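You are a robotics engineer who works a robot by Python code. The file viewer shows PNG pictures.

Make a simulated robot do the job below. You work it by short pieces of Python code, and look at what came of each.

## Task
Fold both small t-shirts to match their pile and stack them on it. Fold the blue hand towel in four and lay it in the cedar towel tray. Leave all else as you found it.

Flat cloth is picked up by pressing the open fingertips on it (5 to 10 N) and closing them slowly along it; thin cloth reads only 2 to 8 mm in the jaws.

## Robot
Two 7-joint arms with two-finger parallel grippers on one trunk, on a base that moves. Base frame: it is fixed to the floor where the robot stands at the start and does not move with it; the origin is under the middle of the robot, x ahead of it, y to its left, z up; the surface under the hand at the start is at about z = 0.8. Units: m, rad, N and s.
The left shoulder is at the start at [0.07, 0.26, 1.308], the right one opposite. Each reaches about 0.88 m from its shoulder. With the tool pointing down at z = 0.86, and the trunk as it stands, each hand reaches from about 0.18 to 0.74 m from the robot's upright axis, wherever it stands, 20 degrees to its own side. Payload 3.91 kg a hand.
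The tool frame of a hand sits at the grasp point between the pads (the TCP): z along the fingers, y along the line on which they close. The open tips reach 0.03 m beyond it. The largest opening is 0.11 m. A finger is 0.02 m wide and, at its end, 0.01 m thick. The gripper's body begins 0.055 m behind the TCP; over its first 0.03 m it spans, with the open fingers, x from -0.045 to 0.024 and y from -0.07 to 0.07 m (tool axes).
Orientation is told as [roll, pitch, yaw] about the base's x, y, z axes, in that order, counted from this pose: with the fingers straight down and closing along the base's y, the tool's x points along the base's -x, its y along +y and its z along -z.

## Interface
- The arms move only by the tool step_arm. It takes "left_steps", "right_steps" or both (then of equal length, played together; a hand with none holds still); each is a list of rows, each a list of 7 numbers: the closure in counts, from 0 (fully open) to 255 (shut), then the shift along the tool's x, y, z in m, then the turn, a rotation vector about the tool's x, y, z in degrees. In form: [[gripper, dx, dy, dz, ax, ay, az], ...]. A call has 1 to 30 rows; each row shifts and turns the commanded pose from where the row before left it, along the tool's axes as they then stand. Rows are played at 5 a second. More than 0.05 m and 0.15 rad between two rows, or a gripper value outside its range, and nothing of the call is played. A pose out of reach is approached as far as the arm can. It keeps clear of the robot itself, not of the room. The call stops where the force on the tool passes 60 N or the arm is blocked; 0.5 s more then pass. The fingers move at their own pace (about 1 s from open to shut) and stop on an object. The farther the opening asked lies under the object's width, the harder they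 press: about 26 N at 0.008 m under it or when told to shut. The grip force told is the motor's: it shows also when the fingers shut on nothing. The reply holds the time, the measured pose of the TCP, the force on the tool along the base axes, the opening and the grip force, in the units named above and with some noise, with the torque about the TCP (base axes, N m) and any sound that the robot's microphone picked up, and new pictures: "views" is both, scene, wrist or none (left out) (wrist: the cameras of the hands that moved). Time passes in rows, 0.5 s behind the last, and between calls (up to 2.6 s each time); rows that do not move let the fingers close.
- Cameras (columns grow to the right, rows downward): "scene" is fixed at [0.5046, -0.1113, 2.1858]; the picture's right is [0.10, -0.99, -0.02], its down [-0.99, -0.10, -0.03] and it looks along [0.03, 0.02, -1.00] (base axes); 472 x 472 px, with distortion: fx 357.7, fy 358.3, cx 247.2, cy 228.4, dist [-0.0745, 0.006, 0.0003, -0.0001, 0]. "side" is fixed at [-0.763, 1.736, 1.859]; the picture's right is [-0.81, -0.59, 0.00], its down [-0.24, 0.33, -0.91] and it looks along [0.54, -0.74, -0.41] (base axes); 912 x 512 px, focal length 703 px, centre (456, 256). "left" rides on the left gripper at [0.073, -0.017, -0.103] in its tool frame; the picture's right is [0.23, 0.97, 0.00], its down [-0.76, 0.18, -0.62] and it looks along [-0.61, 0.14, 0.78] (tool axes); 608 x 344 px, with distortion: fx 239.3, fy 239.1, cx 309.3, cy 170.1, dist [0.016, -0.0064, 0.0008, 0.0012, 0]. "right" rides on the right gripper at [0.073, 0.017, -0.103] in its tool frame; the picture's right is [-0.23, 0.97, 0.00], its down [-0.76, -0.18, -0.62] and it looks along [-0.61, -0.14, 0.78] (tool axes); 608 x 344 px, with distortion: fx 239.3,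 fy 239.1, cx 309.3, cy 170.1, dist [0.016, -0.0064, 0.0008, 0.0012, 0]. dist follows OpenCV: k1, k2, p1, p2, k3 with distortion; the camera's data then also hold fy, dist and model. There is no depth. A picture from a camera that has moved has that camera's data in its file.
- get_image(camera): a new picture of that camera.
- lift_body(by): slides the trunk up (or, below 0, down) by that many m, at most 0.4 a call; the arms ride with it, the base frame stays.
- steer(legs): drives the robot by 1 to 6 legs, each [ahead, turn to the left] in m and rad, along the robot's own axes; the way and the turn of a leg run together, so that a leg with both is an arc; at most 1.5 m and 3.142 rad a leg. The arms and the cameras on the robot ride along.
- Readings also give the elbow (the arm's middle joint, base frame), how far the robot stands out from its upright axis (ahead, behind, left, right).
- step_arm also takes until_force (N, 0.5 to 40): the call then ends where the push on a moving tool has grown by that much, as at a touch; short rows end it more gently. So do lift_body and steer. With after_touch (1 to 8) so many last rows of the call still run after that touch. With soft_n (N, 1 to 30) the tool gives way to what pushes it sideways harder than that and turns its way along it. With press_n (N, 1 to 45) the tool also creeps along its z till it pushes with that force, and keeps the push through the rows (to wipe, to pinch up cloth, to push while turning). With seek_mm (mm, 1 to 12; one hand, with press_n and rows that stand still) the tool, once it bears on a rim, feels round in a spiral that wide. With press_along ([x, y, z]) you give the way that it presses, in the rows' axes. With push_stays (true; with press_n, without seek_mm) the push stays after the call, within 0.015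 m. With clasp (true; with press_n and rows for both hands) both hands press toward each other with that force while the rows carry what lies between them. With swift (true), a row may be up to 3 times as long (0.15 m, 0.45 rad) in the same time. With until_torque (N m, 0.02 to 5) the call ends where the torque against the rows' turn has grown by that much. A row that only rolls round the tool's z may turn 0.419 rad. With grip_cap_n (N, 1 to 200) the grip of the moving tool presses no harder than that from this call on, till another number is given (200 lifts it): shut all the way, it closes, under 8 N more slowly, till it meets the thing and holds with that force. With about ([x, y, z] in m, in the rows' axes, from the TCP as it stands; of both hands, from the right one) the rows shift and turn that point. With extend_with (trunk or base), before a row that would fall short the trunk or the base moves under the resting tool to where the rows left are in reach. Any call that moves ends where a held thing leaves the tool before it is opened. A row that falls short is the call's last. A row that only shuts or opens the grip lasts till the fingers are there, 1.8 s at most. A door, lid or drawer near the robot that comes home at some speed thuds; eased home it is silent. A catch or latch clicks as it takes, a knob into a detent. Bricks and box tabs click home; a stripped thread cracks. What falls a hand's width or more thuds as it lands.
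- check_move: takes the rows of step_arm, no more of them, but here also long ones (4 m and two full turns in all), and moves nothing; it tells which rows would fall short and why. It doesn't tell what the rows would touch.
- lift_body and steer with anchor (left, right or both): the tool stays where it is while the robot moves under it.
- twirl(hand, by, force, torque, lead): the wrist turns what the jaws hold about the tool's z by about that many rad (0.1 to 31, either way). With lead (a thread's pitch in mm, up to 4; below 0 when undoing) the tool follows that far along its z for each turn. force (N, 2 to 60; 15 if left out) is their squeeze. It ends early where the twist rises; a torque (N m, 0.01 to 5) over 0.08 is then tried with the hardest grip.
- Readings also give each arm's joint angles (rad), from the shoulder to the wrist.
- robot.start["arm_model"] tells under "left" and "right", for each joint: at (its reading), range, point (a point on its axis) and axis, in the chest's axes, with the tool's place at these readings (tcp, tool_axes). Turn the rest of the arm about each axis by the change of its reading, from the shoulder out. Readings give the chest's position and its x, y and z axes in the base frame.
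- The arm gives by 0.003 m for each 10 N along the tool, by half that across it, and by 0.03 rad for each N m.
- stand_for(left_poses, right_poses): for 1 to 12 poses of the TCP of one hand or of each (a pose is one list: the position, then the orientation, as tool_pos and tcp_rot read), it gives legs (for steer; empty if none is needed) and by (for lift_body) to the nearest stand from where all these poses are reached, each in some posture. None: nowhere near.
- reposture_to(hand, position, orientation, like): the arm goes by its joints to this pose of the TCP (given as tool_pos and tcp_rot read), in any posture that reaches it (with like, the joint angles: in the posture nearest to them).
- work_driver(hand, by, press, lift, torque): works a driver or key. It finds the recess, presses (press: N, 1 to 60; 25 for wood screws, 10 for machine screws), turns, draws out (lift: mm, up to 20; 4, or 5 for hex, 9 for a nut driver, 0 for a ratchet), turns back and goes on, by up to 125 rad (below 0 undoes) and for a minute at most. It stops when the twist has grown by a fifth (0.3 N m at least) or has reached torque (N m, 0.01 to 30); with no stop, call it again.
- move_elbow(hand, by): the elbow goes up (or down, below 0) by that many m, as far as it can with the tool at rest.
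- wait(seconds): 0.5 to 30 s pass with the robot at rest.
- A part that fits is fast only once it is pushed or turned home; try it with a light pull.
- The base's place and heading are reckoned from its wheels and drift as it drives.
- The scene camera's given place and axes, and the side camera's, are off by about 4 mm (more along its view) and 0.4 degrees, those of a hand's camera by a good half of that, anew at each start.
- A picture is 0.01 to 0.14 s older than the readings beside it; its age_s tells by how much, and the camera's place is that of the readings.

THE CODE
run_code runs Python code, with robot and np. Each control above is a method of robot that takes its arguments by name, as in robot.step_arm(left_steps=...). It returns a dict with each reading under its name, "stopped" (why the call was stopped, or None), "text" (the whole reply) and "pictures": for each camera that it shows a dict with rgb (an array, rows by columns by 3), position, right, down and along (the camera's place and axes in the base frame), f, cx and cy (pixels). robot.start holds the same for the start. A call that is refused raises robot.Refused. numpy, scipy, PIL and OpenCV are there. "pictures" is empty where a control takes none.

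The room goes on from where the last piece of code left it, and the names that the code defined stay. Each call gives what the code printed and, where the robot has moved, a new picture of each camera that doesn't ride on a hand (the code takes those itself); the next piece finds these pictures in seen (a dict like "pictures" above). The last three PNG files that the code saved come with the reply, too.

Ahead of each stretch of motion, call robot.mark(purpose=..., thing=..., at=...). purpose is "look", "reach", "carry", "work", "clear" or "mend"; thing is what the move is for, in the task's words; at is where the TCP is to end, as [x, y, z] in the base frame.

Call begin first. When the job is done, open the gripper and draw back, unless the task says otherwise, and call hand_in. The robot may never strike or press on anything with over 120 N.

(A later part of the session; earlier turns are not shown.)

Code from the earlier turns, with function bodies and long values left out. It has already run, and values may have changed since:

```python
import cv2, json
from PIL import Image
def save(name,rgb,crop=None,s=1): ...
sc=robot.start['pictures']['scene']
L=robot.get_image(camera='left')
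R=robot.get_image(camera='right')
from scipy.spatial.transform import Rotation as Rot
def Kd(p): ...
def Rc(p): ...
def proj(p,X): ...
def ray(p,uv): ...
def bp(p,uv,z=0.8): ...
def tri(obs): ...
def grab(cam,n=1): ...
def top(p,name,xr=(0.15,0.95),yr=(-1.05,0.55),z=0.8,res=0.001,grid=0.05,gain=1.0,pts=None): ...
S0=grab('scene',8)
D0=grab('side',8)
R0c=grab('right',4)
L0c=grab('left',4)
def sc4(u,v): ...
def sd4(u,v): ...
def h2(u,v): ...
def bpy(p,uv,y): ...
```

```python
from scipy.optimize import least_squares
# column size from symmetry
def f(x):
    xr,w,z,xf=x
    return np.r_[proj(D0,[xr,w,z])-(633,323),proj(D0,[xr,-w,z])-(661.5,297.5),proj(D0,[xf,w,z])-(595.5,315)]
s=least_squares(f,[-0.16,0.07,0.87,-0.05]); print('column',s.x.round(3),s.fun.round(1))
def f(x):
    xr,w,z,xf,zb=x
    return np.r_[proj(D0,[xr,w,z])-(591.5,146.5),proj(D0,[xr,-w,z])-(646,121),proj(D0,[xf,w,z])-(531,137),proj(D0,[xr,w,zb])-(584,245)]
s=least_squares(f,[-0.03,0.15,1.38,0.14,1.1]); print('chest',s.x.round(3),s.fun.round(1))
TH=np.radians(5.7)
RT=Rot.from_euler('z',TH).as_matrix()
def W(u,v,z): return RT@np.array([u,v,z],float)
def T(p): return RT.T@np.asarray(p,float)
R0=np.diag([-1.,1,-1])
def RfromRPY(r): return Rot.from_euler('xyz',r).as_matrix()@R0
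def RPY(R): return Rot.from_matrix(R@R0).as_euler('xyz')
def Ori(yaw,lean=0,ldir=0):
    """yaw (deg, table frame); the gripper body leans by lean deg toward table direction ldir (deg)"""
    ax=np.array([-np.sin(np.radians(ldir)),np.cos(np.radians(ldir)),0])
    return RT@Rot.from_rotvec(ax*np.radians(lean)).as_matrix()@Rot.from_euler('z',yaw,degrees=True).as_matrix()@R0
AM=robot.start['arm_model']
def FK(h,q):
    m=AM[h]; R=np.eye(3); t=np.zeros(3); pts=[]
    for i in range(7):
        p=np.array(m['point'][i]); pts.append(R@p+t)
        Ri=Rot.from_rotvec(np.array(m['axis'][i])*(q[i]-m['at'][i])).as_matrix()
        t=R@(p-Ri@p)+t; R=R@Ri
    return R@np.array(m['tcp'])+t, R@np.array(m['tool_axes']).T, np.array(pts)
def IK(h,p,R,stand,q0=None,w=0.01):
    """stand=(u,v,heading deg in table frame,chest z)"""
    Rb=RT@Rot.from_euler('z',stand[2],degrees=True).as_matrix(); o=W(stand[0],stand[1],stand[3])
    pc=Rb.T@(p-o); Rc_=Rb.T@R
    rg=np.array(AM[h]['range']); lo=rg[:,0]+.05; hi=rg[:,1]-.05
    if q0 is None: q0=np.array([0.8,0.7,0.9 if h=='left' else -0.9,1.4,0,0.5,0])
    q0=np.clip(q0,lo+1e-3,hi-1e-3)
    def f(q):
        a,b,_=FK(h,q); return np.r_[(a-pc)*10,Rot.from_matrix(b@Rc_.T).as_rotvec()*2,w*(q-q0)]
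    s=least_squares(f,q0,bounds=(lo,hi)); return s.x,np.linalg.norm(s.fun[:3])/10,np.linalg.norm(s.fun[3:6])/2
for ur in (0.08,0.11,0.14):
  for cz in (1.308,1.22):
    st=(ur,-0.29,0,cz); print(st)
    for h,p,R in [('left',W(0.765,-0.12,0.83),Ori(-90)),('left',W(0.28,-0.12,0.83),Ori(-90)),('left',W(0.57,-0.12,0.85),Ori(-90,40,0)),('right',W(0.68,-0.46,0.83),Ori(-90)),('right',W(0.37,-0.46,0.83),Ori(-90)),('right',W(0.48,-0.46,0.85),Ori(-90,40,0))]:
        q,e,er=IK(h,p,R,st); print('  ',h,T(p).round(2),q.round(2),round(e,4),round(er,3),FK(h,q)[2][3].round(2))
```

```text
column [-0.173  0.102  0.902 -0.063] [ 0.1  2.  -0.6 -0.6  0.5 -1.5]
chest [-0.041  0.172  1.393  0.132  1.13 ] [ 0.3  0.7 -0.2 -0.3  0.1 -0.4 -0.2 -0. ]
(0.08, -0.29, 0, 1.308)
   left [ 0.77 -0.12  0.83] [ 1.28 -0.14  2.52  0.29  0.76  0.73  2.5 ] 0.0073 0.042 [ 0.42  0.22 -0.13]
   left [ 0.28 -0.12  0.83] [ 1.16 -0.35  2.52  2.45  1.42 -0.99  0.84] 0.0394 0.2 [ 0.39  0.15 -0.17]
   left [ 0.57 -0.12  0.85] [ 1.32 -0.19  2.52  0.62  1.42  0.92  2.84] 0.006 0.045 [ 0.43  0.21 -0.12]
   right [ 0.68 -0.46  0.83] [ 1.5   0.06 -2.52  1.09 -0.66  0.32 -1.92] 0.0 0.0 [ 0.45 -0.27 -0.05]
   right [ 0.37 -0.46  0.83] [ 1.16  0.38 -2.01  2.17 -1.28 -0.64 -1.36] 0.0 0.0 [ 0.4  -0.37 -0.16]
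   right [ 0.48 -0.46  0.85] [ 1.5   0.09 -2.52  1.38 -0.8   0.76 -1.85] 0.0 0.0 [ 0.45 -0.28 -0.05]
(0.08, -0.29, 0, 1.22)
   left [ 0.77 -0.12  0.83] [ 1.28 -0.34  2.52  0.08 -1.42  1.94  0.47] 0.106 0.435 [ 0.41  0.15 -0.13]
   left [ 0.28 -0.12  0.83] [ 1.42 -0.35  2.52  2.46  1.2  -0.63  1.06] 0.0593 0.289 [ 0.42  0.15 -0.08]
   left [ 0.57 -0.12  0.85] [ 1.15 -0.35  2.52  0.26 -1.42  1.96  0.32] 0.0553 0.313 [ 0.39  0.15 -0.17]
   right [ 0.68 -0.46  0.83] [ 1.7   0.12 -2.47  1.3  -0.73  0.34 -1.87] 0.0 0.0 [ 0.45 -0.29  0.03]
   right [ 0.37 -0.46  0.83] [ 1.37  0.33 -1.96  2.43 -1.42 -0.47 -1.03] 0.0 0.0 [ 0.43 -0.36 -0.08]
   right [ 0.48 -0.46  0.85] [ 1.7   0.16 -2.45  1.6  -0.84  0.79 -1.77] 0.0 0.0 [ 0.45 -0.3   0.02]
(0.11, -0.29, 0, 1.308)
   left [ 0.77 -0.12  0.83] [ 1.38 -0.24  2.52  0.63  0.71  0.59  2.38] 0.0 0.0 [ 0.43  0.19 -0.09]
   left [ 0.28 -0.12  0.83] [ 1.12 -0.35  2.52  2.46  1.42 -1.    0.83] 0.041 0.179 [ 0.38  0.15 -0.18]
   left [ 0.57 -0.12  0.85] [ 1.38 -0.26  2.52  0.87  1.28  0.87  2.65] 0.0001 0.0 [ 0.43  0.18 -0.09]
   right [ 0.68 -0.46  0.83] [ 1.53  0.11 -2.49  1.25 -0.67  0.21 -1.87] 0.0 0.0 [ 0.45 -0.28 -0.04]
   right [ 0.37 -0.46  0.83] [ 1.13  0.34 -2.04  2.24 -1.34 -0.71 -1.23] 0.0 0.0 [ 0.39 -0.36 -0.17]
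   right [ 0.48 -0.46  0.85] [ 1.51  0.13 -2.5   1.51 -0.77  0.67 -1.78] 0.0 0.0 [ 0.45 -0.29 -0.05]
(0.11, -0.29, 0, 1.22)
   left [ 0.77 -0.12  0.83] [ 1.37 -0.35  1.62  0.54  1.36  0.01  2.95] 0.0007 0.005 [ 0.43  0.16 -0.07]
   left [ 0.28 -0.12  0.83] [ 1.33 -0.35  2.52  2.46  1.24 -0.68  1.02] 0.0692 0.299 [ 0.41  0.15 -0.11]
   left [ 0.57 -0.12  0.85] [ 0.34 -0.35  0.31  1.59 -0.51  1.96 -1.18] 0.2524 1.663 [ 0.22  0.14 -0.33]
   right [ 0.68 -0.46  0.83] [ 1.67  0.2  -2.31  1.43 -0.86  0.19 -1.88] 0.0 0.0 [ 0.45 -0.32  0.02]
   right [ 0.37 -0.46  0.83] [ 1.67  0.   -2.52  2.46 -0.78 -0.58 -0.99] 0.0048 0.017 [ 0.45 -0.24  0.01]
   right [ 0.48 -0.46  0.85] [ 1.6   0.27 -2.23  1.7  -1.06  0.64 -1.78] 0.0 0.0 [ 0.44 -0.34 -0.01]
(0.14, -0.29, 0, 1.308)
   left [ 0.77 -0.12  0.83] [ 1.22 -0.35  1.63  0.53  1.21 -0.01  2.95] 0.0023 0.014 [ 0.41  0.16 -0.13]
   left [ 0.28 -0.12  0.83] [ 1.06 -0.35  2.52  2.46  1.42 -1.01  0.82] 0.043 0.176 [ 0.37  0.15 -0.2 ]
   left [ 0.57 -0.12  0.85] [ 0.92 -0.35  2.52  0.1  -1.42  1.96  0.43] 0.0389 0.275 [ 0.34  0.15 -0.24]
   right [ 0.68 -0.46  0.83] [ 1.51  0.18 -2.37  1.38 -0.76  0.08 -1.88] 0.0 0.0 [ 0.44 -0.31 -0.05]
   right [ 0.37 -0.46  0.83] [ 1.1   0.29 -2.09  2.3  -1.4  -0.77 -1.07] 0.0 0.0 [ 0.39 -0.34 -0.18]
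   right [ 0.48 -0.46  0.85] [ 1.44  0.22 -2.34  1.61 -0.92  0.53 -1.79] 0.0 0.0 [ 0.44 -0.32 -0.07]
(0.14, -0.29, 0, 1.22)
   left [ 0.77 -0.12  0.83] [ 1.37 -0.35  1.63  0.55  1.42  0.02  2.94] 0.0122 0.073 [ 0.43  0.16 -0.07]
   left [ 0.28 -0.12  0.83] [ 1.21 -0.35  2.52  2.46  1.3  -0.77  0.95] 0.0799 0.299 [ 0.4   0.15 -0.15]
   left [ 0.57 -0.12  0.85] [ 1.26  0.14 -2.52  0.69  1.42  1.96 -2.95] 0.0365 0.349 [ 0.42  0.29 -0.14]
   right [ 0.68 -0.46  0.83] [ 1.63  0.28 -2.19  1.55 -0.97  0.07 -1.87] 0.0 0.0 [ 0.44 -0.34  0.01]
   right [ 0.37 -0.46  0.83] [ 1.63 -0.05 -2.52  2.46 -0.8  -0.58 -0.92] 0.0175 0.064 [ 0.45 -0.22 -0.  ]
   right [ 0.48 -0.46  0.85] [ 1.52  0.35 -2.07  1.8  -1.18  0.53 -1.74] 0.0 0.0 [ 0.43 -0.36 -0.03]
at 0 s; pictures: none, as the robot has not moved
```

```python
qL=np.array(AM['left']['at']); qR=np.array(AM['right']['at']); qN=np.array([1.6,0.4,-2.2,1.6,-0.9,0.1,0.5])
for ur in (0.09,0.12):
  for cz in (1.308,1.40):
    st=(ur,-0.29,0,cz); print(st)
    for p,R in [(W(0.765,-0.12,0.83),Ori(-90)),(W(0.28,-0.12,0.83),Ori(-90)),(W(0.57,-0.12,0.85),Ori(-90,40,0)),(W(0.47,-0.12,0.85),Ori(-90,40,180))]:
      for q0 in (qL*[1,1,1,1,1,1,0.3],qN):
        q,e,er=IK('left',p,R,st,q0); print('  L',T(p).round(2),q.round(2),round(e,4),round(er,3),FK('left',q)[2][3].round(2))
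    for p,R in [(W(0.37,-0.46,0.83),Ori(-90)),(W(0.56,-0.46,0.85),Ori(-90,40,180))]:
        q,e,er=IK('right',p,R,st,qN); print('  R',T(p).round(2),q.round(2),round(e,4),round(er,3),FK('right',q)[2][3].round(2))
def pose6(p,R): return list(map(float,p))+list(map(float,RPY(R)))
r=robot.stand_for(left_poses=[pose6(W(0.765,-0.12,0.83),Ori(-90)),pose6(W(0.28,-0.12,0.83),Ori(-90))],right_poses=[pose6(W(0.68,-0.46,0.83),Ori(-90)),pose6(W(0.37,-0.46,0.83),Ori(-90))])
print(r['text'])
```

```text
(0.09, -0.29, 0, 1.308)
  L [ 0.77 -0.12  0.83] [-1.1   2.52  0.45  1.87 -0.27  0.02  1.13] 0.2421 0.44 [0.36 0.47 0.12]
  L [ 0.77 -0.12  0.83] [ 1.28 -0.12 -2.52  0.32 -0.83  0.67  0.87] 0.0049 0.028 [ 0.42  0.2  -0.13]
  L [ 0.28 -0.12  0.83] [-1.1   2.52  0.1   2.46 -0.16 -0.15  1.15] 0.1951 0.382 [0.36 0.48 0.11]
  L [ 0.28 -0.12  0.83] [ 1.25 -0.02 -2.51  2.37 -1.07 -0.88  2.32] 0.0 0.0 [ 0.42  0.24 -0.14]
  L [ 0.57 -0.12  0.85] [-1.1   2.52  0.44  2.03 -0.4   0.35  1.37] 0.1843 0.588 [0.36 0.47 0.12]
  L [ 0.57 -0.12  0.85] [ 1.32 -0.1  -2.52  0.65 -1.33  1.04  0.66] 0.001 0.007 [ 0.43  0.21 -0.12]
  L [ 0.47 -0.12  0.85] [-1.1   2.52  0.22  2.44 -0.04 -0.64  0.97] 0.1673 0.414 [0.36 0.48 0.11]
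  L [ 0.47 -0.12  0.85] [ 0.95  0.59 -1.98  2.19 -0.35 -1.55  0.69] 0.0 0.0 [ 0.33  0.45 -0.2 ]
  R [ 0.37 -0.46  0.83] [ 1.4   0.19 -2.42  2.21 -0.88 -0.63 -1.27] 0.0 0.0 [ 0.44 -0.31 -0.09]
  R [ 0.56 -0.46  0.85] [ 1.46  0.13 -2.52  1.97 -0.86 -1.12 -1.32] 0.0 0.0 [ 0.44 -0.29 -0.07]
(0.09, -0.29, 0, 1.4)
  L [ 0.77 -0.12  0.83] [-1.1   2.52  0.36  1.9  -0.2  -0.02  1.11] 0.315 0.422 [0.36 0.47 0.12]
  L [ 0.77 -0.12  0.83] [ 1.12 -0.11 -2.52  0.25 -0.64  0.55  0.92] 0.0251 0.121 [ 0.4   0.2  -0.19]
  L [ 0.28 -0.12  0.83] [-0.46  0.08 -0.17  2.05 -0.94 -1.58 -0.44] 0.0 0.0 [-0.07  0.28 -0.35]
  L [ 0.28 -0.12  0.83] [ 0.95  0.29 -2.28  2.04 -0.99 -0.92  1.7 ] 0.0 0.0 [ 0.36  0.34 -0.23]
  L [ 0.57 -0.12  0.85] [-1.1   2.52  0.32  2.06 -0.3   0.24  1.32] 0.2553 0.63 [0.36 0.47 0.12]
  L [ 0.57 -0.12  0.85] [ 1.15 -0.1  -2.52  0.51 -1.14  0.94  0.74] 0.0141 0.1 [ 0.4   0.2  -0.17]
  L [ 0.47 -0.12  0.85] [-1.1   2.52  0.14  2.37 -0.   -0.52  0.93] 0.242 0.466 [0.36 0.48 0.11]
  L [ 0.47 -0.12  0.85] [ 1.12  0.25 -2.52  1.89 -0.33 -1.4   1.23] 0.0 0.0 [ 0.39  0.34 -0.18]
  R [ 0.37 -0.46  0.83] [ 1.22  0.18 -2.52  1.92 -0.67 -0.63 -1.53] 0.0 0.0 [ 0.41 -0.31 -0.15]
  R [ 0.56 -0.46  0.85] [ 1.23  0.22 -2.52  1.71 -0.34 -1.13 -1.91] 0.0 0.0 [ 0.41 -0.33 -0.15]
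(0.12, -0.29, 0, 1.308)
  L [ 0.77 -0.12  0.83] [-1.1   2.52  0.44  1.91 -0.27  0.    1.14] 0.2298 0.42 [0.36 0.47 0.12]
  L [ 0.77 -0.12  0.83] [ 1.36 -0.01 -2.34  0.63 -0.89  0.44  0.88] 0.0 0.0 [ 0.43  0.23 -0.1 ]
  L [ 0.28 -0.12  0.83] [-0.52  0.28 -0.52  2.4  -0.17 -1.82 -0.82] 0.0 0.0 [-0.09  0.35 -0.33]
  L [ 0.28 -0.12  0.83] [ 1.14 -0.09 -2.52  2.41 -1.28 -0.94  2.58] 0.0 0.0 [ 0.4   0.21 -0.18]
  L [ 0.57 -0.12  0.85] [-1.1   2.52  0.43  2.08 -0.4   0.33  1.38] 0.1784 0.559 [0.36 0.47 0.12]
  L [ 0.57 -0.12  0.85] [ 1.38  0.04 -2.34  0.97 -1.24  0.82  0.87] 0.0 0.0 [ 0.44  0.25 -0.09]
  L [ 0.47 -0.12  0.85] [-1.1   2.52  0.19  2.46 -0.03 -0.63  0.96] 0.168 0.445 [0.36 0.48 0.11]
  L [ 0.47 -0.12  0.85] [ 0.97  0.55 -2.09  2.24 -0.35 -1.63  0.79] 0.0 0.0 [ 0.34  0.44 -0.2 ]
  R [ 0.37 -0.46  0.83] [ 1.33  0.16 -2.41  2.27 -0.98 -0.72 -1.16] 0.0 0.0 [ 0.43 -0.3  -0.11]
  R [ 0.56 -0.46  0.85] [ 1.41  0.06 -2.52  2.03 -1.13 -1.18 -1.01] 0.0 0.0 [ 0.44 -0.27 -0.08]
(0.12, -0.29, 0, 1.4)
  L [ 0.77 -0.12  0.83] [-1.1   2.52  0.35  1.94 -0.2  -0.03  1.11] 0.3037 0.404 [0.36 0.47 0.12]
  L [ 0.77 -0.12  0.83] [ 1.11 -0.12 -2.52  0.26 -0.69  0.56  0.91] 0.0118 0.06 [ 0.39  0.2  -0.19]
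  L [ 0.28 -0.12  0.83] [-0.49  0.18 -0.28  2.08 -0.97 -1.54 -0.27] 0.0 0.0 [-0.08  0.32 -0.34]
  L [ 0.28 -0.12  0.83] [ 0.89  0.26 -2.3   2.07 -1.05 -1.    1.8 ] 0.0 0.0 [ 0.35  0.33 -0.25]
  L [ 0.57 -0.12  0.85] [-1.1   2.52  0.31  2.1  -0.3   0.23  1.32] 0.2502 0.604 [0.36 0.47 0.11]
  L [ 0.57 -0.12  0.85] [ 1.14 -0.11 -2.52  0.53 -1.18  0.95  0.72] 0.0056 0.04 [ 0.4   0.2  -0.18]
  L [ 0.47 -0.12  0.85] [-1.1   2.52  0.12  2.41  0.01 -0.54  0.93] 0.2429 0.488 [0.36 0.48 0.11]
  L [ 0.47 -0.12  0.85] [ 1.08  0.25 -2.52  1.93 -0.38 -1.48  1.28] 0.0 0.0 [ 0.38  0.33 -0.2 ]
  R [ 0.37 -0.46  0.83] [ 1.18  0.17 -2.52  1.97 -0.7  -0.72 -1.48] 0.0 0.0 [ 0.41 -0.31 -0.17]
  R [ 0.56 -0.46  0.85] [ 1.2   0.23 -2.52  1.78 -0.36 -1.22 -1.89] 0.0 0.001 [ 0.41 -0.33 -0.16]
legs: [[0.0, -1.03], [0.4373, 0.0], [0.0, 1.03]]
by: 0.0
at 0 s; pictures: scene, side
```

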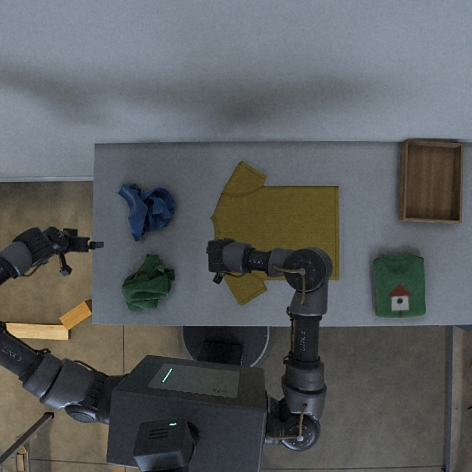

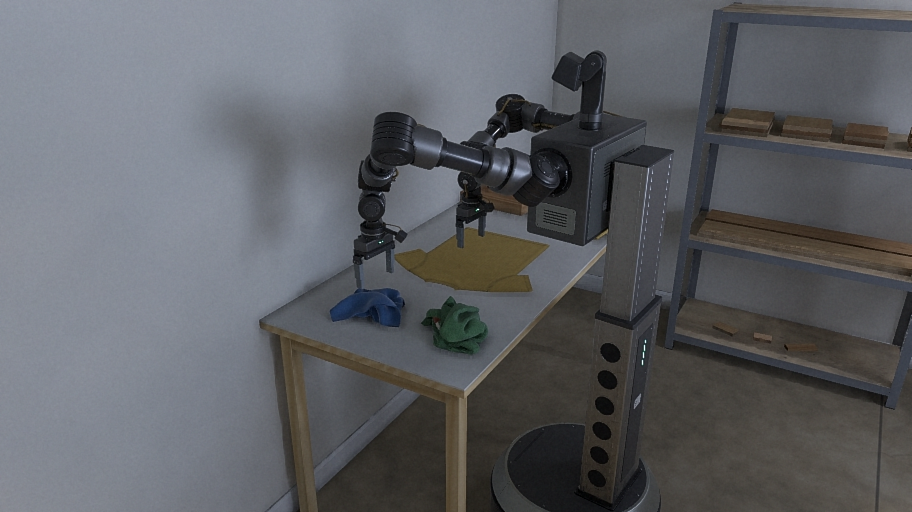

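```python
ST={}
def upd(r):
    ST.update({k:v for k,v in r.items() if k not in('pictures',)}); return r
upd(robot.start)
def brief(r=None):
    r=r or ST
    s='t=%.1f stopped=%s'%(r['t'],r['stopped'])
    for h in('left','right'):
        s+='\n %s T=%s rpy=%s F=%s w=%.4f gf=%.1f q=%s'%(h[0],T(r[h+'_tool_pos']).round(4),np.degrees(r[h+'_tcp_rot']).round(1),np.round(r[h+'_contact_force'],1),r[h+'_grip_width'],r[h+'_finger_force'],np.round(r[h+'_joint angles'],2))
    b=r['robot x, y, heading']; s+='\n base T=%s hd=%.1f chest z %.3f'%(T([b[0],b[1],0])[:2].round(3),np.degrees(b[2]-TH),r['chest position'][2])
    for l in r['text'].split('\n'):
        if not any(l.startswith(k) for k in('t:','left_','right_','trunk travel','robot x','stands out','chest ')): s+='\n >'+l
    print(s)
robot.mark(purpose='reach',thing='yellow t-shirt',at=list(W(0.76,-0.12,0.95)))
r=upd(robot.steer(legs=[[0,-1.386],[0.205,0],[0.1626,1.4835]])); brief()
```

```text
t=9.1 stopped=None
 l T=[0.5563 0.1734 1.0347] rpy=[-0.1  0.1  7.3] F=[ 0.1 -0.1  0.1] w=0.1100 gf=0.0 q=[-0.86  2.23  0.36  1.99 -0.87  0.16  2.44]
 r T=[ 0.5896 -0.3139  0.9753] rpy=[-0.1  0.   7.3] F=[-0.4 -0.3  0.2] w=0.1100 gf=0.1 q=[ 1.67  0.04 -1.97  1.75 -1.17  0.03 -3.01]
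 base T=[ 0.131 -0.299] hd=1.5 chest z 1.308
at 9 s; pictures: scene, side
```

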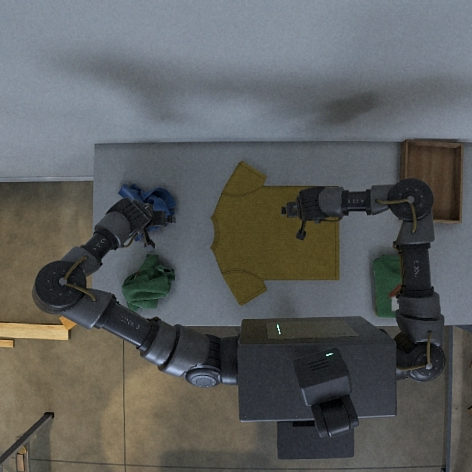

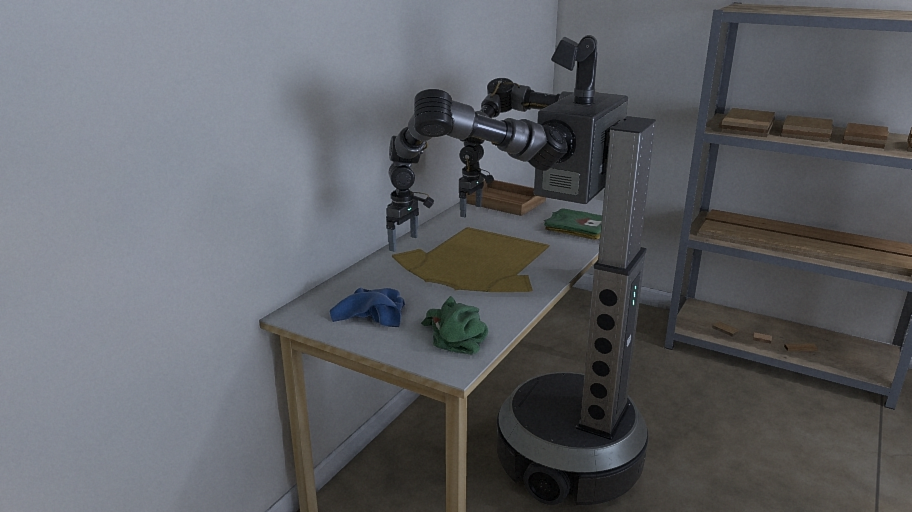

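```python
# everything from here on in the table frame (u,v,z); DR = drift of told poses (du,dv,dyaw)
DR=np.zeros(3)
def Rz(a): return Rot.from_euler('z',a).as_matrix()
def T(p): return Rz(DR[2])@(RT.T@np.asarray(p,float))+np.array([DR[0],DR[1],0])
def TR(R): return Rz(DR[2])@RT.T@R
def W(u,v=None,z=None):
    p=np.array([u,v,z],float) if v is not None else np.asarray(u,float)
    return RT@(Rz(-DR[2])@(p-np.array([DR[0],DR[1],0])))
def WR(R): return RT@Rz(-DR[2])@R
def Ori(yaw,lean=0,ldir=0):
    ax=np.array([-np.sin(np.radians(ldir)),np.cos(np.radians(ldir)),0])
    return Rot.from_rotvec(ax*np.radians(lean)).as_matrix()@Rz(np.radians(yaw))@R0
def camT(p,hand):
    p=dict(p)
    if hand: p['position']=T(p['position']); f=TR
    else: p['position']=RT.T@p['position']; f=lambda a:RT.T@a
    for k in('right','down','along'): p[k]=f(np.array(p[k]))
    return p
def G(cam,n=4): return camT(grab(cam,n),cam in('left','right'))
S0t,D0t,R0t,L0t=camT(S0,0),camT(D0,0),camT(R0c,1),camT(L0c,1)
S1,D1,R1,L1=G('scene',8),G('side',8),G('right'),G('left')
top(S1,'a.png',xr=(0.15,0.9),yr=(-0.9,0.1),res=0.0007,gain=1.4,z=0.803)
top(R1,'b.png',xr=(0.15,0.9),yr=(-0.9,0.1),res=0.0007,gain=1.2,z=0.803)
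save('c.png',np.clip(D1['rgb']*1.5,0,255).astype(np.uint8),(460,170,620,250),9)
```

```text
at 9 s; pictures: a.png, b.png, c.png
```

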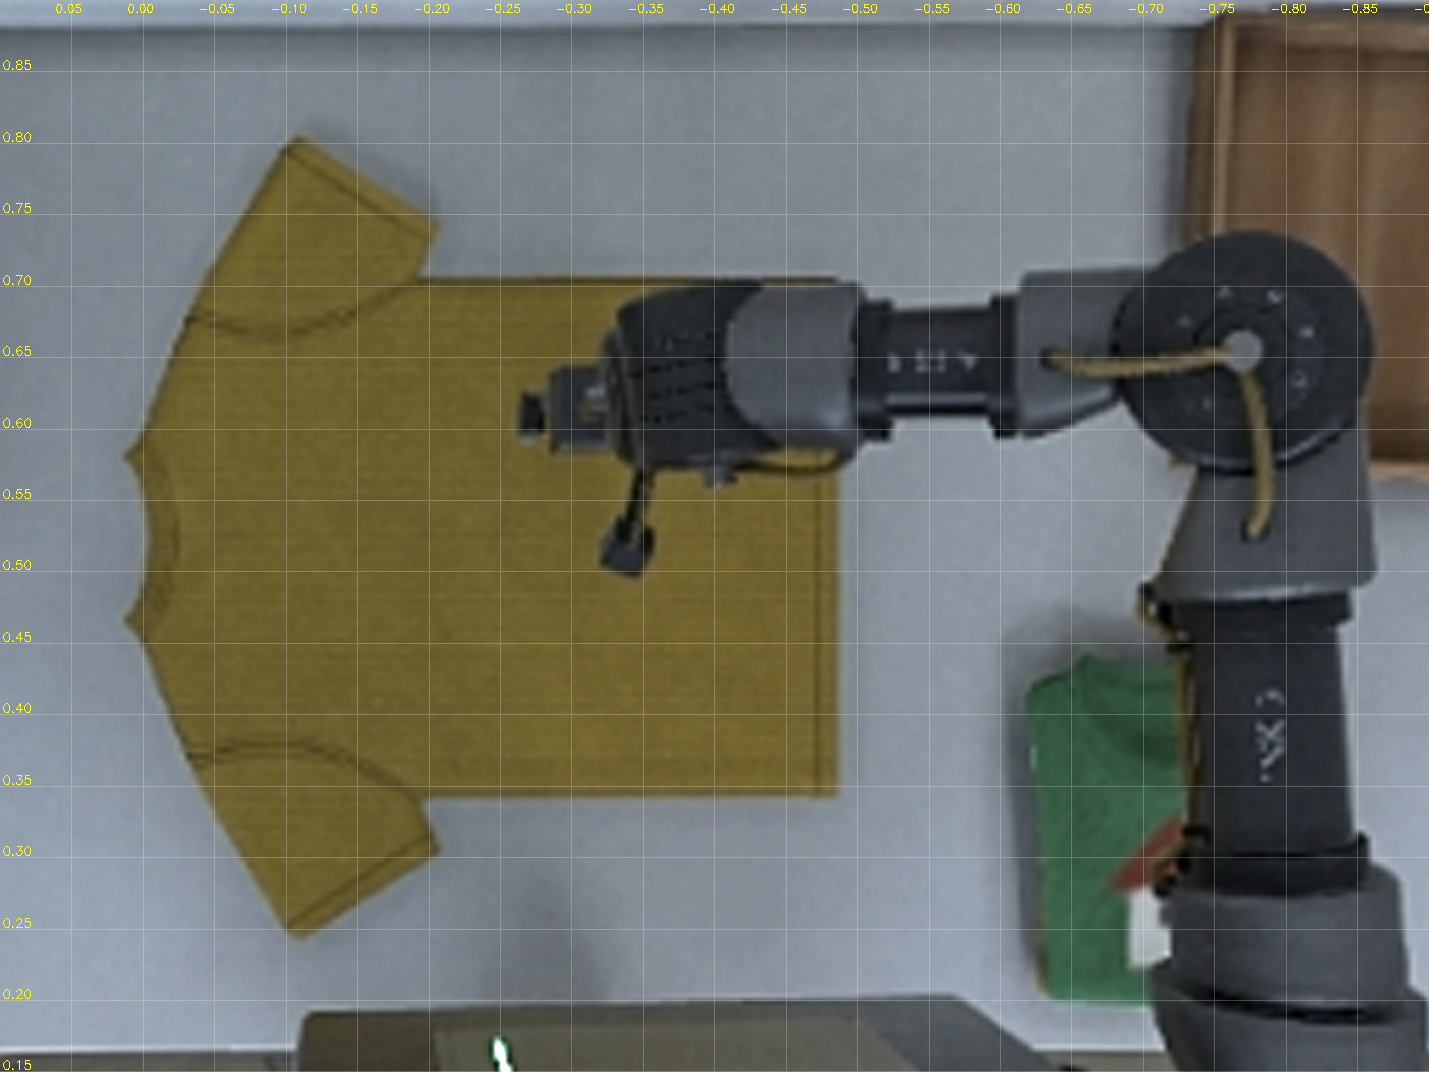

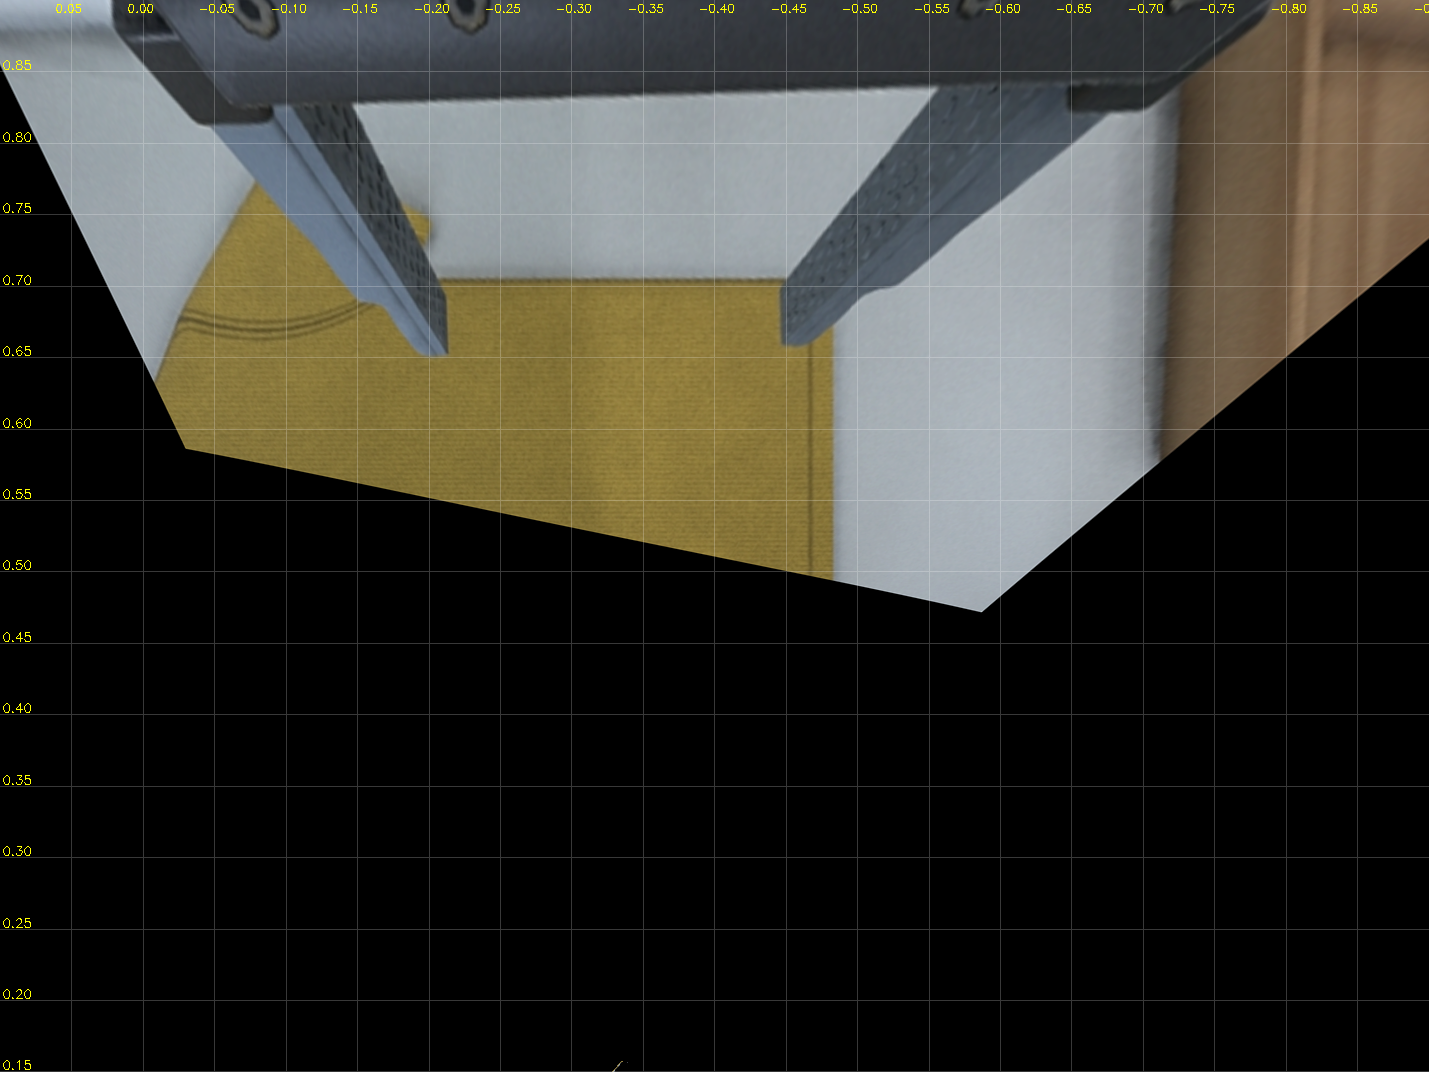

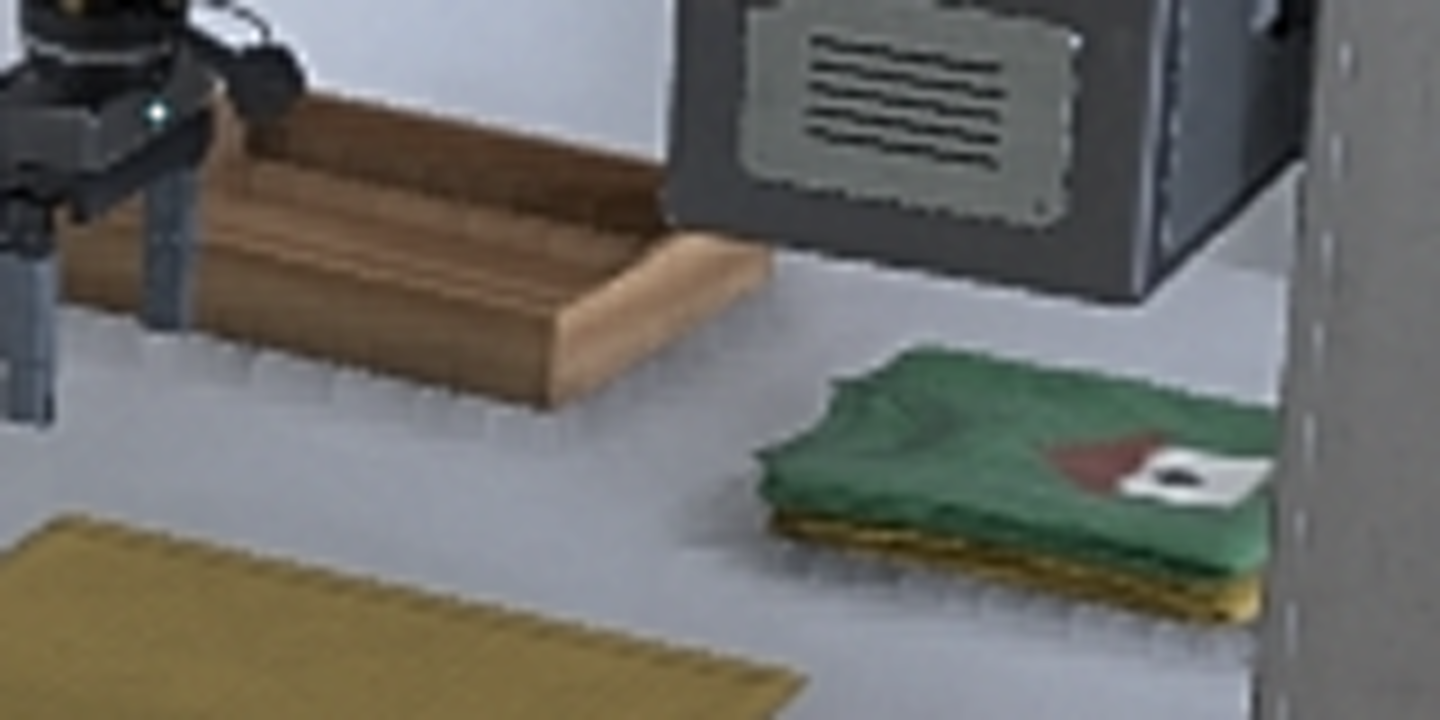

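```python
print('pile hole',tri([(S0t,(399.35,300.55)),(D1,(590.4,222.4))]))
DR[:]=[0,-0.004,0]
from scipy.spatial.transform import Slerp
from scipy.interpolate import PchipInterpolator
def cur(h):
    return T(ST[h+'_tool_pos']),TR(RfromRPY(ST[h+'_tcp_rot']))
def tip(h):
    p,R=cur(h); return p+0.03*R[:,2]
GR={'left':0.11,'right':0.11}
def cnt(w): return float(np.clip(round(255*(1-w/0.11)),0,255))
def rows_of(h,seq,start=None):
    """seq of (tip position, R, opening) in the table frame"""
    p,R=start or cur(h); out=[]
    for t,R2,w in seq:
        p2=np.asarray(t)-0.03*R2[:,2]
        out.append([cnt(w)]+list(map(float,R.T@(p2-p)))+list(map(float,np.degrees(Rot.from_matrix(R.T@R2).as_rotvec()))))
        p,R=p2,R2
    return out
def curve(h,keys):
    """keys: (tip,R,w) with None = unchanged; gives f(s), s in 0..len(keys)"""
    P=[tip(h)];Rs=[cur(h)[1]];Ws=[GR[h]]
    for t,R,w in keys:
        P.append(P[-1] if t is None else np.array(t,float)); Rs.append(Rs[-1] if R is None else R); Ws.append(Ws[-1] if w is None else w)
    return np.array(P),Rs,np.array(Ws)
def plan(left=None,right=None,v=0.04,a=0.12,nmin=2,ease=True):
    ks={h:curve(h,k) for h,k in(('left',left),('right',right)) if k}
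    n=len(next(iter(ks.values()))[0]); assert all(len(k[0])==n for k in ks.values())
    d=np.zeros(n-1)
    for P,Rs,Ws in ks.values():
        tc=np.array([p-0.03*R[:,2] for p,R in zip(P,Rs)])
        for i in range(n-1):
            d[i]=max(d[i],np.linalg.norm(tc[i+1]-tc[i])/v,np.linalg.norm(P[i+1]-P[i])/v,Rot.from_matrix(Rs[i].T@Rs[i+1]).magnitude()/a,0.3)
    s=np.r_[0,np.cumsum(d)]
    N=max(nmin,int(np.ceil(s[-1]+(1.5 if ease else 0))))
    while True:
        wv=np.ones(N)
        if ease and N>=4: wv[0]=0.5; wv[-1]=0.4; wv[-2]=0.8
        ss=np.minimum(np.cumsum(wv)/wv.sum()*s[-1],s[-1]); out={}; ok=True
        for h,(P,Rs,Ws) in ks.items():
            fp=PchipInterpolator(s,P); sl=Slerp(s,Rot.from_matrix(np.array(Rs)))
            out[h]=[(fp(x),sl(x).as_matrix(),float(np.interp(x,s,Ws))) for x in ss]
            rw=np.array(rows_of(h,out[h]))
            if np.linalg.norm(rw[:,1:4],axis=1).max()>0.049 or np.linalg.norm(rw[:,4:],axis=1).max()>8.5: ok=False
        if ok: return out
        N+=1
def chk(seqs):
    rw={h:rows_of(h,s) for h,s in seqs.items()}
    n=len(next(iter(rw.values())))
    if n>30:
        idx=np.unique(np.linspace(0,n-1,30).round().astype(int)); rw={h:rows_of(h,[s[i] for i in idx]) for h,s in seqs.items()}
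    r=robot.check_move(**{h+'_steps':x for h,x in rw.items()}); print(n,'rows; check:',r['text']); return r
def play(seqs,quiet=False,**kw):
    rw={h:rows_of(h,s) for h,s in seqs.items()}
    n=len(next(iter(rw.values()))); k=int(np.ceil(n/30)); b=np.linspace(0,n,k+1).round().astype(int)
    for i in range(k):
        r=upd(robot.step_arm(**{h+'_steps':x[b[i]:b[i+1]] for h,x in rw.items()},**kw))
        for h,s in seqs.items(): GR[h]=s[b[i+1]-1][2]
        if r['stopped']: break
    if not quiet:
        brief(r)
        for h,s in seqs.items(): print('  tip',h,tip(h).round(4),'err',(tip(h)-s[-1][0]).round(4))
    return r
def mark(purpose,thing,at): robot.mark(purpose=purpose,thing=thing,at=[float(x) for x in W(at)])
mark('reach','yellow t-shirt',(0.40,-0.06,1.0))
pp=W(0.40,-0.06,1.0); 
q,e,er=IK('left',RT@np.array([0.40,-0.06,1.0]),RT@Ori(-60),(0.131,-0.299,1.5,1.308),np.array([1.7,0.4,-2.2,2.0,-0.8,-0.3,1.5])); print(q.round(2),e,er)
r=upd(robot.reposture_to(hand='left',position=list(map(float,pp)),orientation=list(map(float,RPY(WR(Ori(-60))))),like=list(map(float,q)))); brief()
```

```text
pile hole (array([ 0.26468426, -0.71055553,  0.83472626]), [array([0.3, 0.4]), array([-0.5,  0.1])])
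[ 1.95  0.31 -2.52  2.46 -0.71 -0.17  2.32] 0.03275283901842346 0.1483828091148747
Traceback (most recent call last):
  File "code8", line 68, in <module>
    r=upd(robot.reposture_to(hand='left',position=list(map(float,pp)),orientation=list(map(float,RPY(WR(Ori(-60))))),like=list(map(float,q)))); brief()
          ~~~~~~~~~~~~~~~~~~^^^^^^^^^^^^^^^^^^^^^^^^^^^^^^^^^^^^^^^^^^^^^^^^^^^^^^^^^^^^^^^^^^^^^^^^^^^^^^^^^^^^^^^^^^^^^^^^^^^^^^^^^^^^^^^^^
Refused: it found no way there; nothing moved
at 9 s; pictures: scene, side
```

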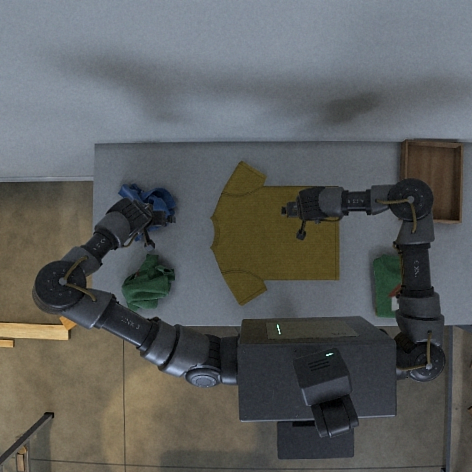

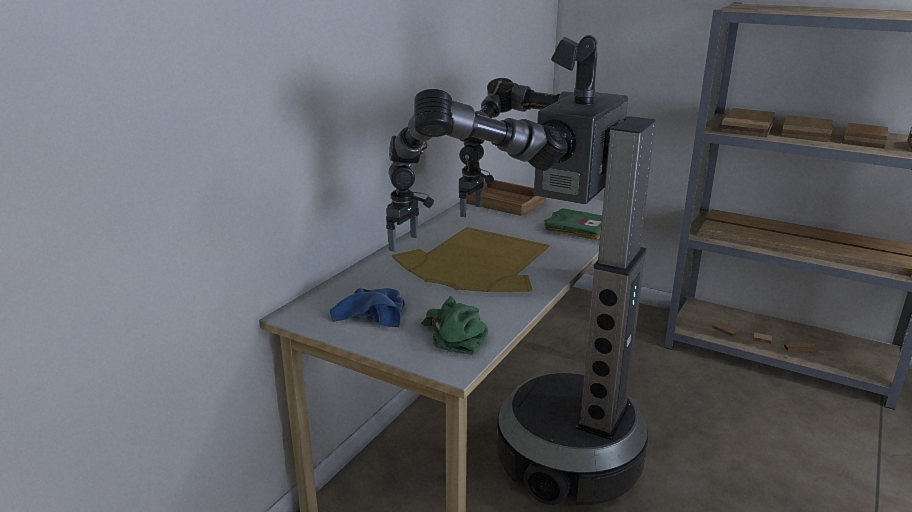

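```python
def stand(cz=None):
    b=ST['robot x, y, heading']; p=T([b[0],b[1],0]); return (p[0],p[1],np.degrees(b[2]-TH+DR[2]),cz or ST['chest position'][2])
def IKt(h,tcp,R,st=None,q0=None):
    if q0 is None: q0=np.array([1.6,0.4,-2.2,1.6,-0.9,0.1,1.0 if h=='left' else -1.2])
    return IK(h,RT@np.array(tcp,float),RT@R,st or stand(),q0)
def FKt(h,q,st=None):
    st=st or stand(); p,R,pts=FK(h,q); Rb=Rz(np.radians(st[2])); o=np.array([st[0],st[1],st[3]])
    return Rb@p+o,Rb@R,pts@Rb.T+o
q0=np.array(ST['left_joint angles'])
for cz in (1.308,1.38):
  for tcp,yaw in [((0.45,-0.03,0.96),-60),((0.52,0.0,0.97),-60),((0.36,-0.08,0.93),-80)]:
    st=stand(cz); q,e,er=IKt('left',tcp,Ori(yaw),st); print(cz,tcp,q.round(2),round(e,4))
    print(np.array([FKt('left',q0+(q-q0)*s,st)[0] for s in np.linspace(0,1,7)]).round(2).tolist())
for cz in (1.308,1.34,1.38):
    for h,tcp in (('left',(0.282,-0.115,0.83)),('left',(0.36,-0.115,0.90)),('left',(0.43,-0.115,0.94)),('right',(0.373,-0.465,0.83)),('left',(0.764,-0.115,0.83))):
        q,e,er=IKt(h,tcp,Ori(-90),stand(cz)); print(cz,h,tcp,q.round(2),round(e,4))
```

```text
1.308 (0.45, -0.03, 0.96) [ 1.78  0.56 -2.37  2.46 -0.96 -0.38  2.2 ] 0.0
[[0.55, 0.17, 1.03], [0.47, 0.24, 1.02], [0.42, 0.19, 0.96], [0.42, 0.07, 0.91], [0.42, -0.05, 0.91], [0.42, -0.09, 0.93], [0.45, -0.03, 0.96]]
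1.308 (0.52, 0.0, 0.97) [ 1.81  0.7  -2.26  2.24 -1.03 -0.17  1.92] 0.0
[[0.55, 0.17, 1.03], [0.48, 0.25, 1.04], [0.43, 0.23, 0.98], [0.44, 0.13, 0.92], [0.46, 0.01, 0.91], [0.48, -0.04, 0.93], [0.52, -0.0, 0.97]]
1.308 (0.36, -0.08, 0.93) [ 1.64  0.2  -2.52  2.46 -0.8  -0.51  2.12] 0.0287
[[0.55, 0.17, 1.03], [0.45, 0.24, 1.0], [0.4, 0.15, 0.91], [0.39, -0.02, 0.87], [0.37, -0.16, 0.89], [0.34, -0.19, 0.9], [0.38, -0.09, 0.91]]
1.38 (0.45, -0.03, 0.96) [ 1.55  0.58 -2.34  2.3  -0.94 -0.5   2.05] 0.0
[[0.55, 0.17, 1.11], [0.47, 0.26, 1.09], [0.4, 0.22, 1.01], [0.4, 0.11, 0.95], [0.4, -0.02, 0.93], [0.41, -0.07, 0.94], [0.45, -0.03, 0.96]]
1.38 (0.52, 0.0, 0.97) [ 1.61  0.68 -2.27  2.1  -0.96 -0.29  1.81] 0.0
[[0.55, 0.17, 1.11], [0.48, 0.26, 1.1], [0.42, 0.25, 1.03], [0.42, 0.15, 0.96], [0.45, 0.04, 0.93], [0.47, -0.03, 0.94], [0.52, -0.0, 0.97]]
1.38 (0.36, -0.08, 0.93) [ 1.38  0.25 -2.47  2.42 -0.97 -0.8   2.15] 0.0
[[0.55, 0.17, 1.11], [0.44, 0.25, 1.06], [0.36, 0.18, 0.97], [0.34, 0.03, 0.91], [0.32, -0.11, 0.91], [0.31, -0.15, 0.92], [0.36, -0.08, 0.93]]
1.308 left (0.282, -0.115, 0.83) [ 1.11 -0.07 -2.52  2.43 -1.34 -0.97  2.58] 0.0
1.308 left (0.36, -0.115, 0.9) [ 1.56  0.01 -2.52  2.46 -0.86 -0.66  2.16] 0.0098
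1.308 left (0.43, -0.115, 0.94) [ 1.68  0.23 -2.29  2.44 -1.   -0.44  2.02] 0.0
1.308 right (0.373, -0.465, 0.83) [ 1.3   0.16 -2.39  2.29 -1.03 -0.75 -1.08] 0.0
1.308 left (0.764, -0.115, 0.83) [ 1.4   0.01 -2.4   0.76 -0.82  0.43  0.97] 0.0
1.34 left (0.282, -0.115, 0.83) [ 1.08  0.03 -2.52  2.31 -1.17 -0.99  2.29] 0.0
1.34 left (0.36, -0.115, 0.9) [ 1.41  0.09 -2.44  2.43 -1.02 -0.75  2.16] 0.0
1.34 left (0.43, -0.115, 0.94) [ 1.58  0.25 -2.3   2.37 -1.01 -0.49  1.95] 0.0
1.34 right (0.373, -0.465, 0.83) [ 1.23  0.19 -2.4   2.19 -0.96 -0.77 -1.22] 0.0
1.34 left (0.764, -0.115, 0.83) [ 1.32 -0.05 -2.52  0.62 -0.73  0.51  1.01] 0.0
1.38 left (0.282, -0.115, 0.83) [ 0.97  0.2  -2.41  2.16 -1.06 -1.01  1.93] 0.0
1.38 left (0.36, -0.115, 0.9) [ 1.28  0.18 -2.4   2.3  -1.03 -0.78  1.99] 0.0
1.38 left (0.43, -0.115, 0.94) [ 1.46  0.27 -2.3   2.27 -1.   -0.55  1.84] 0.0
1.38 right (0.373, -0.465, 0.83) [ 1.16  0.21 -2.43  2.06 -0.84 -0.77 -1.39] 0.0
1.38 left (0.764, -0.115, 0.83) [ 1.15 -0.13 -2.52  0.28 -0.75  0.59  0.87] 0.0039
at 9 s; pictures: none, as the robot has not moved
```

```python
mark('reach','yellow t-shirt',(0.45,-0.03,0.98))
r=upd(robot.lift_body(by=0.07))
q,e,er=IKt('left',(0.45,-0.03,0.98),Ori(-60)); print(q.round(2),e)
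r=upd(robot.reposture_to(hand='left',position=list(map(float,W(0.45,-0.03,0.98))),orientation=list(map(float,RPY(WR(Ori(-60))))),like=list(map(float,q)))); brief()
sq=plan(left=[((0.284,-0.115,0.83),Ori(-90),0.04)],right=[((0.374,-0.465,0.83),Ori(-90),0.04)]); chk(sq)
```

```text
[ 1.62  0.58 -2.35  2.35 -0.96 -0.47  2.1 ] 8.622687624272383e-06
t=16.2 stopped=None
 l T=[ 0.4503 -0.03    0.98  ] rpy=[ -0.3   0.1 -54.5] F=[-0.6  0.3  0.2] w=0.1100 gf=0.0 q=[ 1.59  0.61 -2.31  2.35 -1.   -0.46  2.09]
 r T=[ 0.5893 -0.3185  1.0453] rpy=[-0.1  0.   7.3] F=[-0.2  0.2  0. ] w=0.1100 gf=0.1 q=[ 1.67  0.04 -1.97  1.75 -1.16  0.03 -3.01]
 base T=[ 0.131 -0.303] hd=1.5 chest z 1.379
15 rows; check: every row is in reach
at 16 s; pictures: scene, side
```

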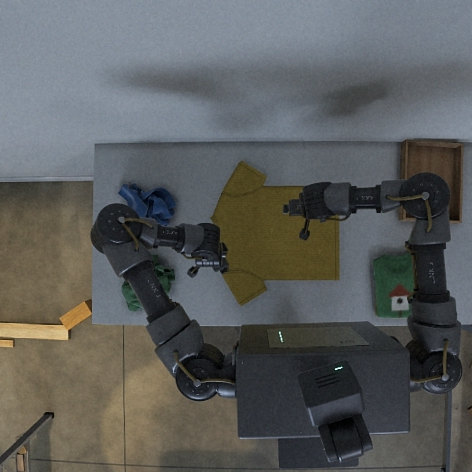

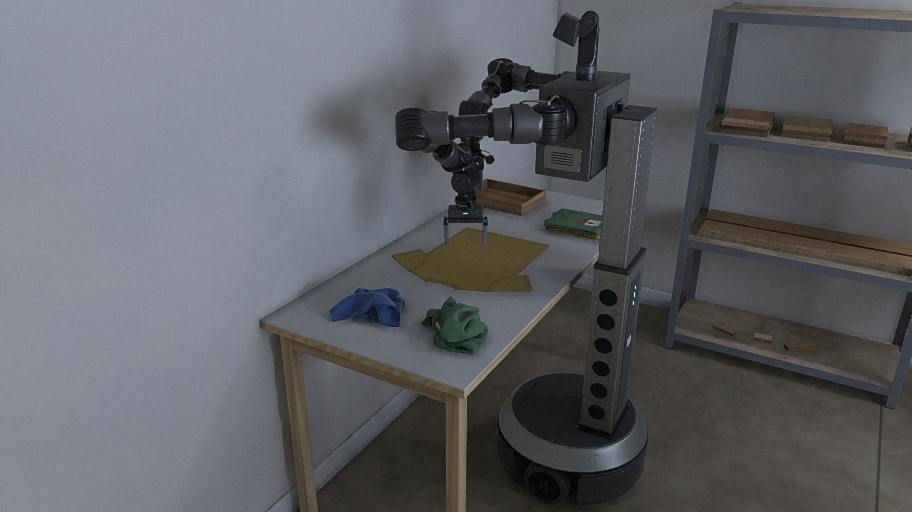

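```python
mark('reach','yellow t-shirt',(0.284,-0.115,0.85))
sq=plan(left=[((0.284,-0.115,0.82),Ori(-90),0.04)],right=[((0.374,-0.465,0.82),Ori(-90),0.04)])
r=play(sq)
def hands(names=('l.png','r.png'),s=2,rot=True):
    global Lc,Rc_
    Lc=G('left',2); Rc_=G('right',2)
    ims=[c['rgb'][::-1,::-1] if rot else c['rgb'] for c in (Lc,Rc_)]
    save(names[0],np.ascontiguousarray(ims[0]),None,s); save(names[1],np.ascontiguousarray(ims[1]),None,s)
hands()
def fing(h,w=None):
    t=tip(h); R=cur(h)[1]; w=ST[h+'_grip_width'] if w is None else w
    return [t+R[:,0]*a+R[:,1]*s*b for a in(-.01,.01) for s in(-1,1) for b in(w/2,w/2+.01)]
def pair(name,imgs):
    h=max(i.shape[0] for i in imgs); Image.fromarray(np.hstack([np.pad(i,((0,h-i.shape[0]),(0,6),(0,0))) for i in imgs])).save(name)
def topim(p,**kw):
    top(p,'/tmp/_t.png',**kw); return np.array(Image.open('/tmp/_t.png'))
pair('a.png',[topim(Lc,xr=(0.2,0.45),yr=(-0.25,0.0),res=0.0004,z=0.804,pts=fing('left')),topim(Rc_,xr=(0.27,0.52),yr=(-0.58,-0.33),res=0.0004,z=0.804,pts=fing('right'))])
```

```text
t=20.2 stopped=None
 l T=[ 0.2849 -0.1157  0.8497] rpy=[  0.1   0.  -84.3] F=[-0.7  0.8  0.3] w=0.0391 gf=0.0 q=[ 0.97  0.19 -2.36  2.24 -1.25 -1.01  2.1 ]
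 r T=[ 0.3737 -0.4647  0.8497] rpy=[ -0.1   0.1 -84. ] F=[ 0.9  1.8 -5. ] w=0.0418 gf=0.1 q=[ 1.07  0.32 -2.19  2.12 -1.12 -0.8  -1.35]
 base T=[ 0.131 -0.303] hd=1.5 chest z 1.378
 >left joints allow a turn about the tool's z of: [5.061, -0.873]
 >right joints allow a turn about the tool's z of: [4.363, -1.745]
  tip left [ 0.285  -0.1157  0.8197] err [ 0.001  -0.0007 -0.0003]
  tip right [ 0.3736 -0.4646  0.8197] err [-0.0004  0.0004 -0.0003]
at 20 s; pictures: scene, side, r.png, _t.png, a.png
```

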